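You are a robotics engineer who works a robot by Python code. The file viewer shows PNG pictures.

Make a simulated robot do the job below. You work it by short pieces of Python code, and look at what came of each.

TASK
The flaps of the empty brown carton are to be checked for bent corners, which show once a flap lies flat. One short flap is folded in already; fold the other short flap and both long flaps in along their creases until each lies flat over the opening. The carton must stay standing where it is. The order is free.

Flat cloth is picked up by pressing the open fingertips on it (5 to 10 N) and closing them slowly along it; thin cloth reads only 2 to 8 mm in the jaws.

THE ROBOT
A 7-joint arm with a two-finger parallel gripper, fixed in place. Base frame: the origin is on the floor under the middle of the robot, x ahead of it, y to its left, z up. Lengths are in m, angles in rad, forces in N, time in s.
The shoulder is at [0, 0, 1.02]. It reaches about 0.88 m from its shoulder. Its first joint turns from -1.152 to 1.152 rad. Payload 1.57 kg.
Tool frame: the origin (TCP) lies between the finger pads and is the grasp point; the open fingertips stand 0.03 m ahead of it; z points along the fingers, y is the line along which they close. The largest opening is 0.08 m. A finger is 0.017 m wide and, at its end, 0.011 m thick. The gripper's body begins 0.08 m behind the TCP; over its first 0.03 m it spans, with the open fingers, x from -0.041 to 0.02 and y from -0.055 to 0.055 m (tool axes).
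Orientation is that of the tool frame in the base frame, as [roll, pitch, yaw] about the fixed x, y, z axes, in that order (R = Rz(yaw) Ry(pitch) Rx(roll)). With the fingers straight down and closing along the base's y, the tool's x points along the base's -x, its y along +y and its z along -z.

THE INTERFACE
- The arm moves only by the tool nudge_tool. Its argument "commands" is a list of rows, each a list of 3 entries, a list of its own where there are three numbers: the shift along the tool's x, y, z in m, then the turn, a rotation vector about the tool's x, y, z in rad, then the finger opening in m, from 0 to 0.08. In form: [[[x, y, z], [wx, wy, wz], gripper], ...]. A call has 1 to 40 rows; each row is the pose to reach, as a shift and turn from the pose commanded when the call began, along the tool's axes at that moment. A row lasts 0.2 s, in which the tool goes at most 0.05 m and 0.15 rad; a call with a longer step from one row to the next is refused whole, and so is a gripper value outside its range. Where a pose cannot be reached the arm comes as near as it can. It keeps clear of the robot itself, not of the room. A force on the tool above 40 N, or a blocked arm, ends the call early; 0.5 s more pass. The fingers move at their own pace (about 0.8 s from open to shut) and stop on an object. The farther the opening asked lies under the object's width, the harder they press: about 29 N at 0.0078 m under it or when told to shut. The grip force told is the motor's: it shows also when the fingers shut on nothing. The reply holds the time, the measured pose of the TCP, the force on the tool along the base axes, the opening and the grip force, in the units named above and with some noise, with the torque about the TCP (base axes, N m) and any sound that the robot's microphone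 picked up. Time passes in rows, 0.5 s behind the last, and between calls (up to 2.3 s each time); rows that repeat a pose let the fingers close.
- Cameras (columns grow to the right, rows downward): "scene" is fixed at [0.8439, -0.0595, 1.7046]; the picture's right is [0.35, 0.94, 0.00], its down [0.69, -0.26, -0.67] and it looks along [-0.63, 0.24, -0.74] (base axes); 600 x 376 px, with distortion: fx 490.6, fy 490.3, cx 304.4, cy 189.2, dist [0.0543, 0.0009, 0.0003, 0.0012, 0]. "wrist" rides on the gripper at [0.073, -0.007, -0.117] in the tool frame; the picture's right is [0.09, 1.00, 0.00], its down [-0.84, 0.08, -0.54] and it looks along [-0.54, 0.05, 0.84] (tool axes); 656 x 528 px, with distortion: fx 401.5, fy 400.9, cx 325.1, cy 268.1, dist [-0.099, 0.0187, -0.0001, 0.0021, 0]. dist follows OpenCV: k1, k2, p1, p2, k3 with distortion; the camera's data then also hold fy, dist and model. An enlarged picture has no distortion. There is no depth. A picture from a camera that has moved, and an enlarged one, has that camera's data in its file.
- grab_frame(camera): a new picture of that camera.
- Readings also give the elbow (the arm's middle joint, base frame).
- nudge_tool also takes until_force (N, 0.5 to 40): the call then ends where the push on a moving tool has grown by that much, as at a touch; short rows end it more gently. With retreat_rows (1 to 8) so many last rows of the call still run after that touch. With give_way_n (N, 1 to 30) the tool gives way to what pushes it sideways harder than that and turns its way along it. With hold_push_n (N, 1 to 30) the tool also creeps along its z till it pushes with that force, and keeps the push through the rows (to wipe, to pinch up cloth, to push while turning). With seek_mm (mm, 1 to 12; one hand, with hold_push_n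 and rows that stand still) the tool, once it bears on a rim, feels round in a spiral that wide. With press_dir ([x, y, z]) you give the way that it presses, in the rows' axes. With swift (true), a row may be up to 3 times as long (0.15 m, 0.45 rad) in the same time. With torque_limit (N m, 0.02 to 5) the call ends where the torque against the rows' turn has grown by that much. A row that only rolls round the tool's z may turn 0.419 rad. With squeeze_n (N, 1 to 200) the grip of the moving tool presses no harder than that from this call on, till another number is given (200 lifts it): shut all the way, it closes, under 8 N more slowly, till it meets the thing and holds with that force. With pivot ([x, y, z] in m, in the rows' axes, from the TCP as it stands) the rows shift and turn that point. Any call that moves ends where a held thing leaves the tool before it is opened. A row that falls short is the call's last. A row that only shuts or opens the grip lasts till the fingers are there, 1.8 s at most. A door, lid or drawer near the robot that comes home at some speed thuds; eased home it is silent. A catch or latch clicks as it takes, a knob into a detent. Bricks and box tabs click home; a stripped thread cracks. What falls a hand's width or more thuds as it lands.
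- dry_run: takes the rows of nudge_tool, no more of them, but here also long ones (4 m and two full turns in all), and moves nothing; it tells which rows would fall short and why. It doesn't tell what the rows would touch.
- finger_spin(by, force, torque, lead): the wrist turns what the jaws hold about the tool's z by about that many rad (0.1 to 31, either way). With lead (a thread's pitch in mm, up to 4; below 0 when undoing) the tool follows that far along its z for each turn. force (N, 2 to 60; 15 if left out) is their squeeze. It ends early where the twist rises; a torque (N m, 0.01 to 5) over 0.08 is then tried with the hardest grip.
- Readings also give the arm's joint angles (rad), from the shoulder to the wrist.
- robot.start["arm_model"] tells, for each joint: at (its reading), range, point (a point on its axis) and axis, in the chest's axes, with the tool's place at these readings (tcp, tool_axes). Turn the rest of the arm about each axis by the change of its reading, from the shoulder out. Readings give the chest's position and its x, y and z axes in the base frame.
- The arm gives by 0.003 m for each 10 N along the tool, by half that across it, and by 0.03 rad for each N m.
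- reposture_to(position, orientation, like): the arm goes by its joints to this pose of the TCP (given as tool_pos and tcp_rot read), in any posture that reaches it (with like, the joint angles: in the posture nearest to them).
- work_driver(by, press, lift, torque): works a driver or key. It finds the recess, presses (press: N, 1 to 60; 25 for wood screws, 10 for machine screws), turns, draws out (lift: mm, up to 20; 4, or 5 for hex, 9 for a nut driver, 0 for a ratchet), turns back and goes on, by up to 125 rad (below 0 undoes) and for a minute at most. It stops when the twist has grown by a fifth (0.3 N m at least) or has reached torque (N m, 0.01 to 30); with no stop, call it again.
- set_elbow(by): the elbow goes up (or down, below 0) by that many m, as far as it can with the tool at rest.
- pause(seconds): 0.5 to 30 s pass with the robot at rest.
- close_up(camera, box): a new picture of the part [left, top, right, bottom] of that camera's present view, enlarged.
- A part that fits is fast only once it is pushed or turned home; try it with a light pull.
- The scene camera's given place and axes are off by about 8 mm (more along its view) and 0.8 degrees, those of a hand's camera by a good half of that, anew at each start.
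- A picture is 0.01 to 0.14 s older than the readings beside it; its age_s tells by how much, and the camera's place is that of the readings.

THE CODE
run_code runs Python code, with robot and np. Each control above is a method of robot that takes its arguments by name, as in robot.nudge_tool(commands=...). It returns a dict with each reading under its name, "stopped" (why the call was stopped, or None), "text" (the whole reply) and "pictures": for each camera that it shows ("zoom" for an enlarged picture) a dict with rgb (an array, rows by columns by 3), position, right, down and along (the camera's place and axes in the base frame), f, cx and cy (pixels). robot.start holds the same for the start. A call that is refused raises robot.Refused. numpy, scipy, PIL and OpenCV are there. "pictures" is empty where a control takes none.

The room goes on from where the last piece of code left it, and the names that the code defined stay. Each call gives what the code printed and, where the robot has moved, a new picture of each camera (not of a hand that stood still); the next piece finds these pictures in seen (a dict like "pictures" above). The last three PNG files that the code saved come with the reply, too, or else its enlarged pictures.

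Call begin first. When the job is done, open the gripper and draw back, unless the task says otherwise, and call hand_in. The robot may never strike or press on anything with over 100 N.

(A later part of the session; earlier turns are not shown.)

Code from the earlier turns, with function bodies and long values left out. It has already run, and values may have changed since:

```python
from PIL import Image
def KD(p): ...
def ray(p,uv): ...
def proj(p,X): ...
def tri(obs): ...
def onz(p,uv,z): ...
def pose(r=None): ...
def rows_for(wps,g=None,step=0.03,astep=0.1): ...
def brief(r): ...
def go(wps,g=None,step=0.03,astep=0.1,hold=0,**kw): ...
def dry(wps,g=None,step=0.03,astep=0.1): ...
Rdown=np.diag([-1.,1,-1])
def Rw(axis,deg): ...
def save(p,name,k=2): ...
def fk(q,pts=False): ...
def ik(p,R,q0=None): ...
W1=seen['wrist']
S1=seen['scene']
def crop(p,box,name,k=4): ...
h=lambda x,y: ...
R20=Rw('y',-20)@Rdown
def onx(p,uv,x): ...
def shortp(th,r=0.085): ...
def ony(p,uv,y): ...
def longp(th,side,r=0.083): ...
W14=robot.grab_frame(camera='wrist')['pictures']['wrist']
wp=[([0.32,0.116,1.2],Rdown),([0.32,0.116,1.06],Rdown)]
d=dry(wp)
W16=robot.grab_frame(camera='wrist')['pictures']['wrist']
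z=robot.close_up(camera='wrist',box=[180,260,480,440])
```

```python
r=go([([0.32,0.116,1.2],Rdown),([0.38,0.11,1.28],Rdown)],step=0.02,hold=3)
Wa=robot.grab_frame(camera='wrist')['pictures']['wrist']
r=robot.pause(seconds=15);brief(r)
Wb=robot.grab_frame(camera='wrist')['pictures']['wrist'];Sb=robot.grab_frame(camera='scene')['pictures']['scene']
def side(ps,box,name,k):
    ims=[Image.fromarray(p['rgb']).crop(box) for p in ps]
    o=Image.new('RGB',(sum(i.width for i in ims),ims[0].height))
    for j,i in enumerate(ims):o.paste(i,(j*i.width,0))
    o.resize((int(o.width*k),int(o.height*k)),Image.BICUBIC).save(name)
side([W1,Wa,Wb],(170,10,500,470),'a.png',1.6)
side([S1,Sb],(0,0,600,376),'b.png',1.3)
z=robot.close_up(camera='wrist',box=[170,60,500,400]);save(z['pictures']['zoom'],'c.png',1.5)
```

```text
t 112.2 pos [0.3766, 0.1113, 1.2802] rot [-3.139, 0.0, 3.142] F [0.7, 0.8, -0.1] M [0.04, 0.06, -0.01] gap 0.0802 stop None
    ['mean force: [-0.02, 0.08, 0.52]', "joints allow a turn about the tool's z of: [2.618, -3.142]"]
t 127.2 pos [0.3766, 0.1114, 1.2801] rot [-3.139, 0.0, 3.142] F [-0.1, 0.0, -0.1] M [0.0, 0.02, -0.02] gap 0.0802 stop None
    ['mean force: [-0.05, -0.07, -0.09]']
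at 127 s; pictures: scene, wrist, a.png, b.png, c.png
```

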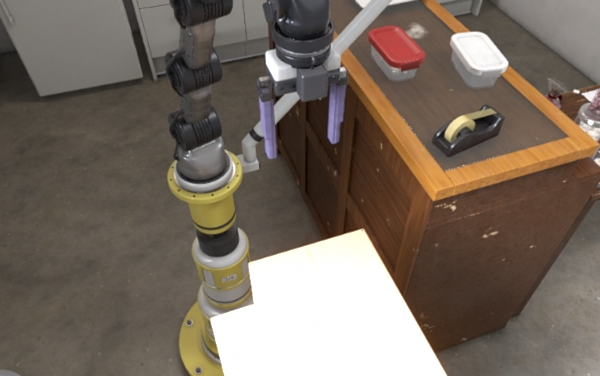

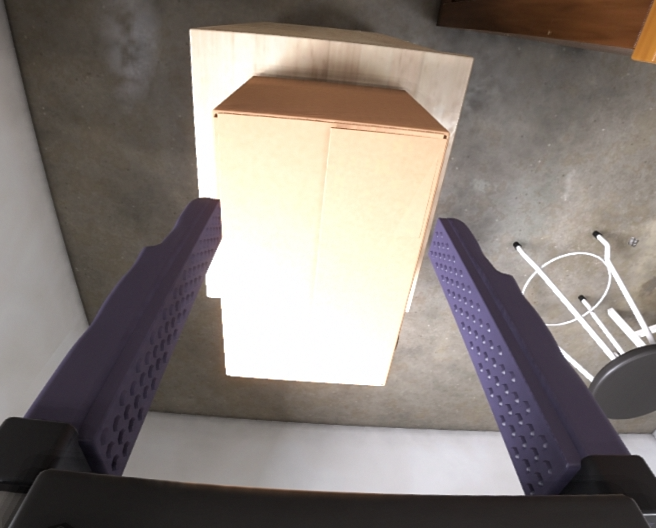

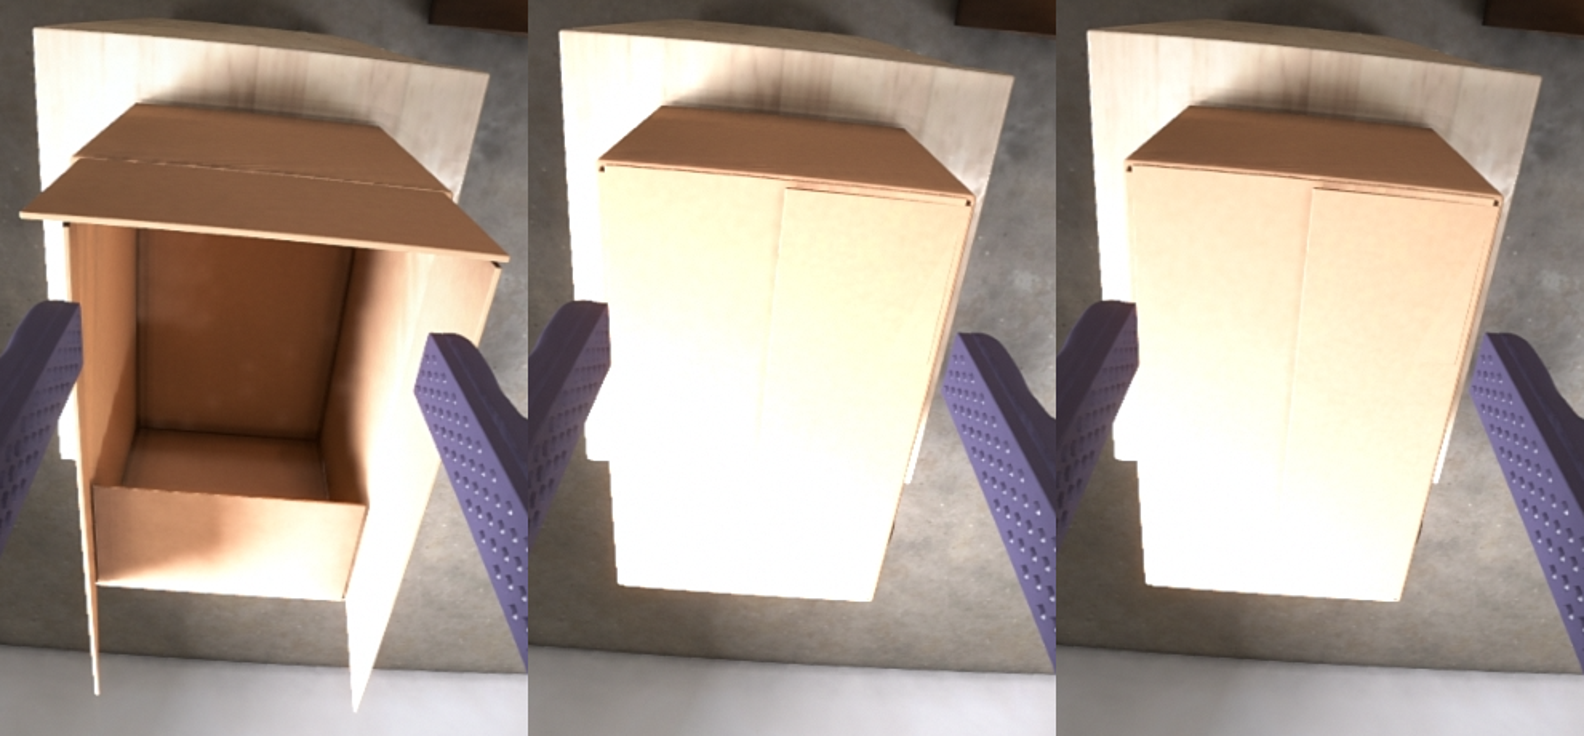

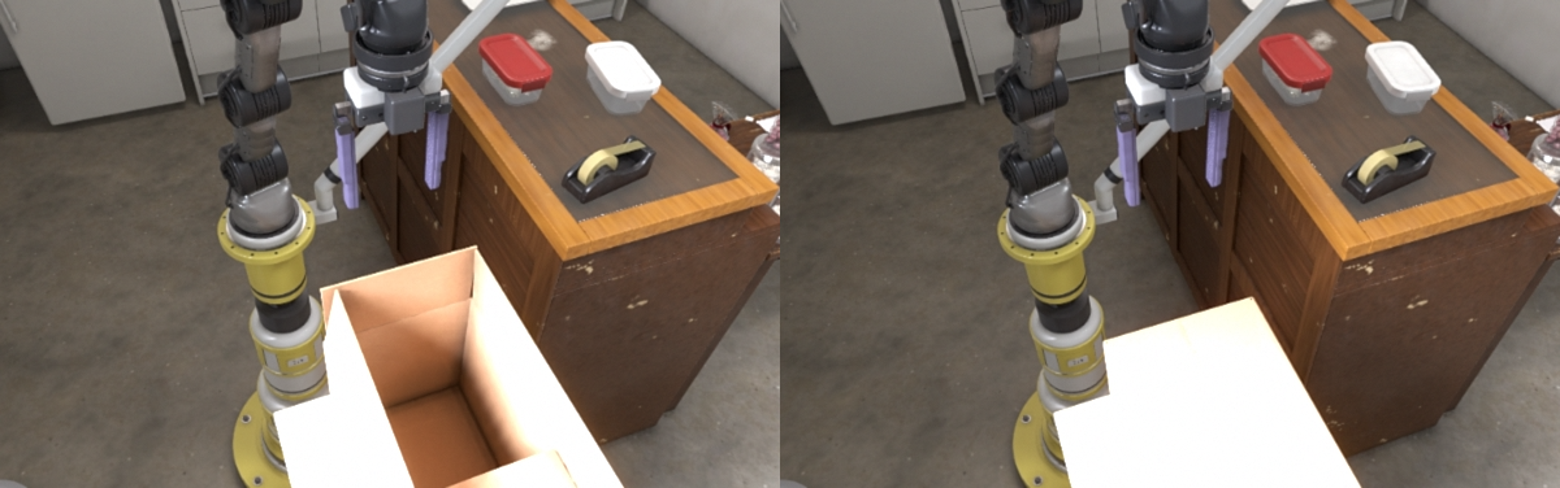

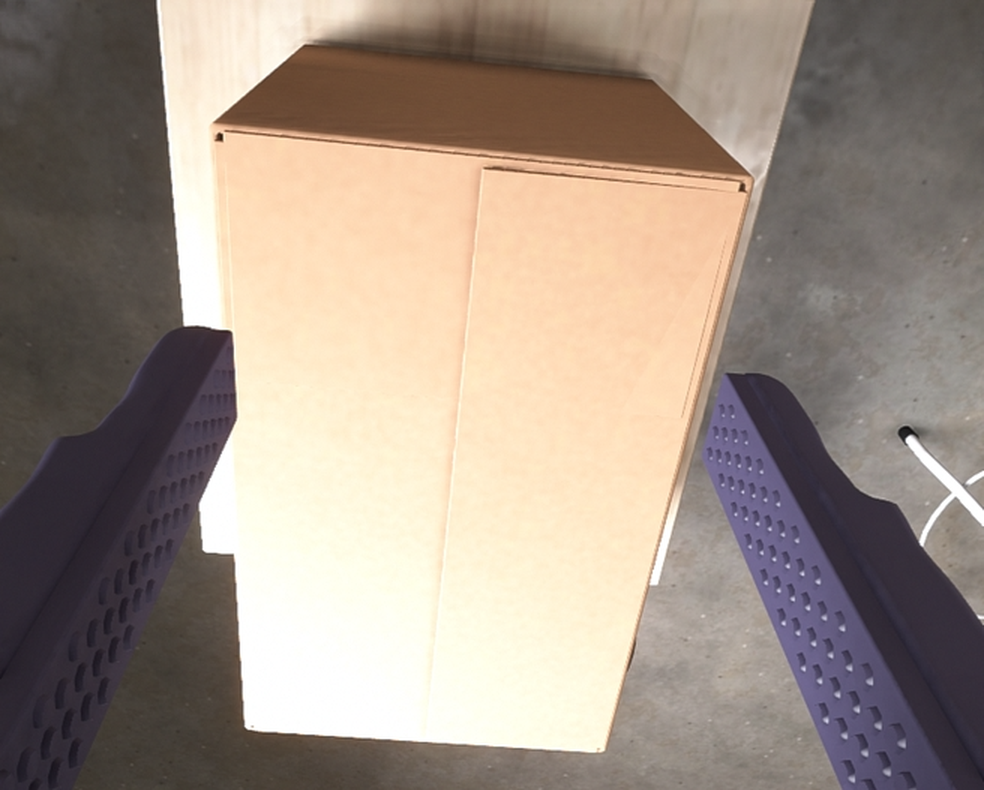

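Request:
hand_in()

```text
Handed in.
```

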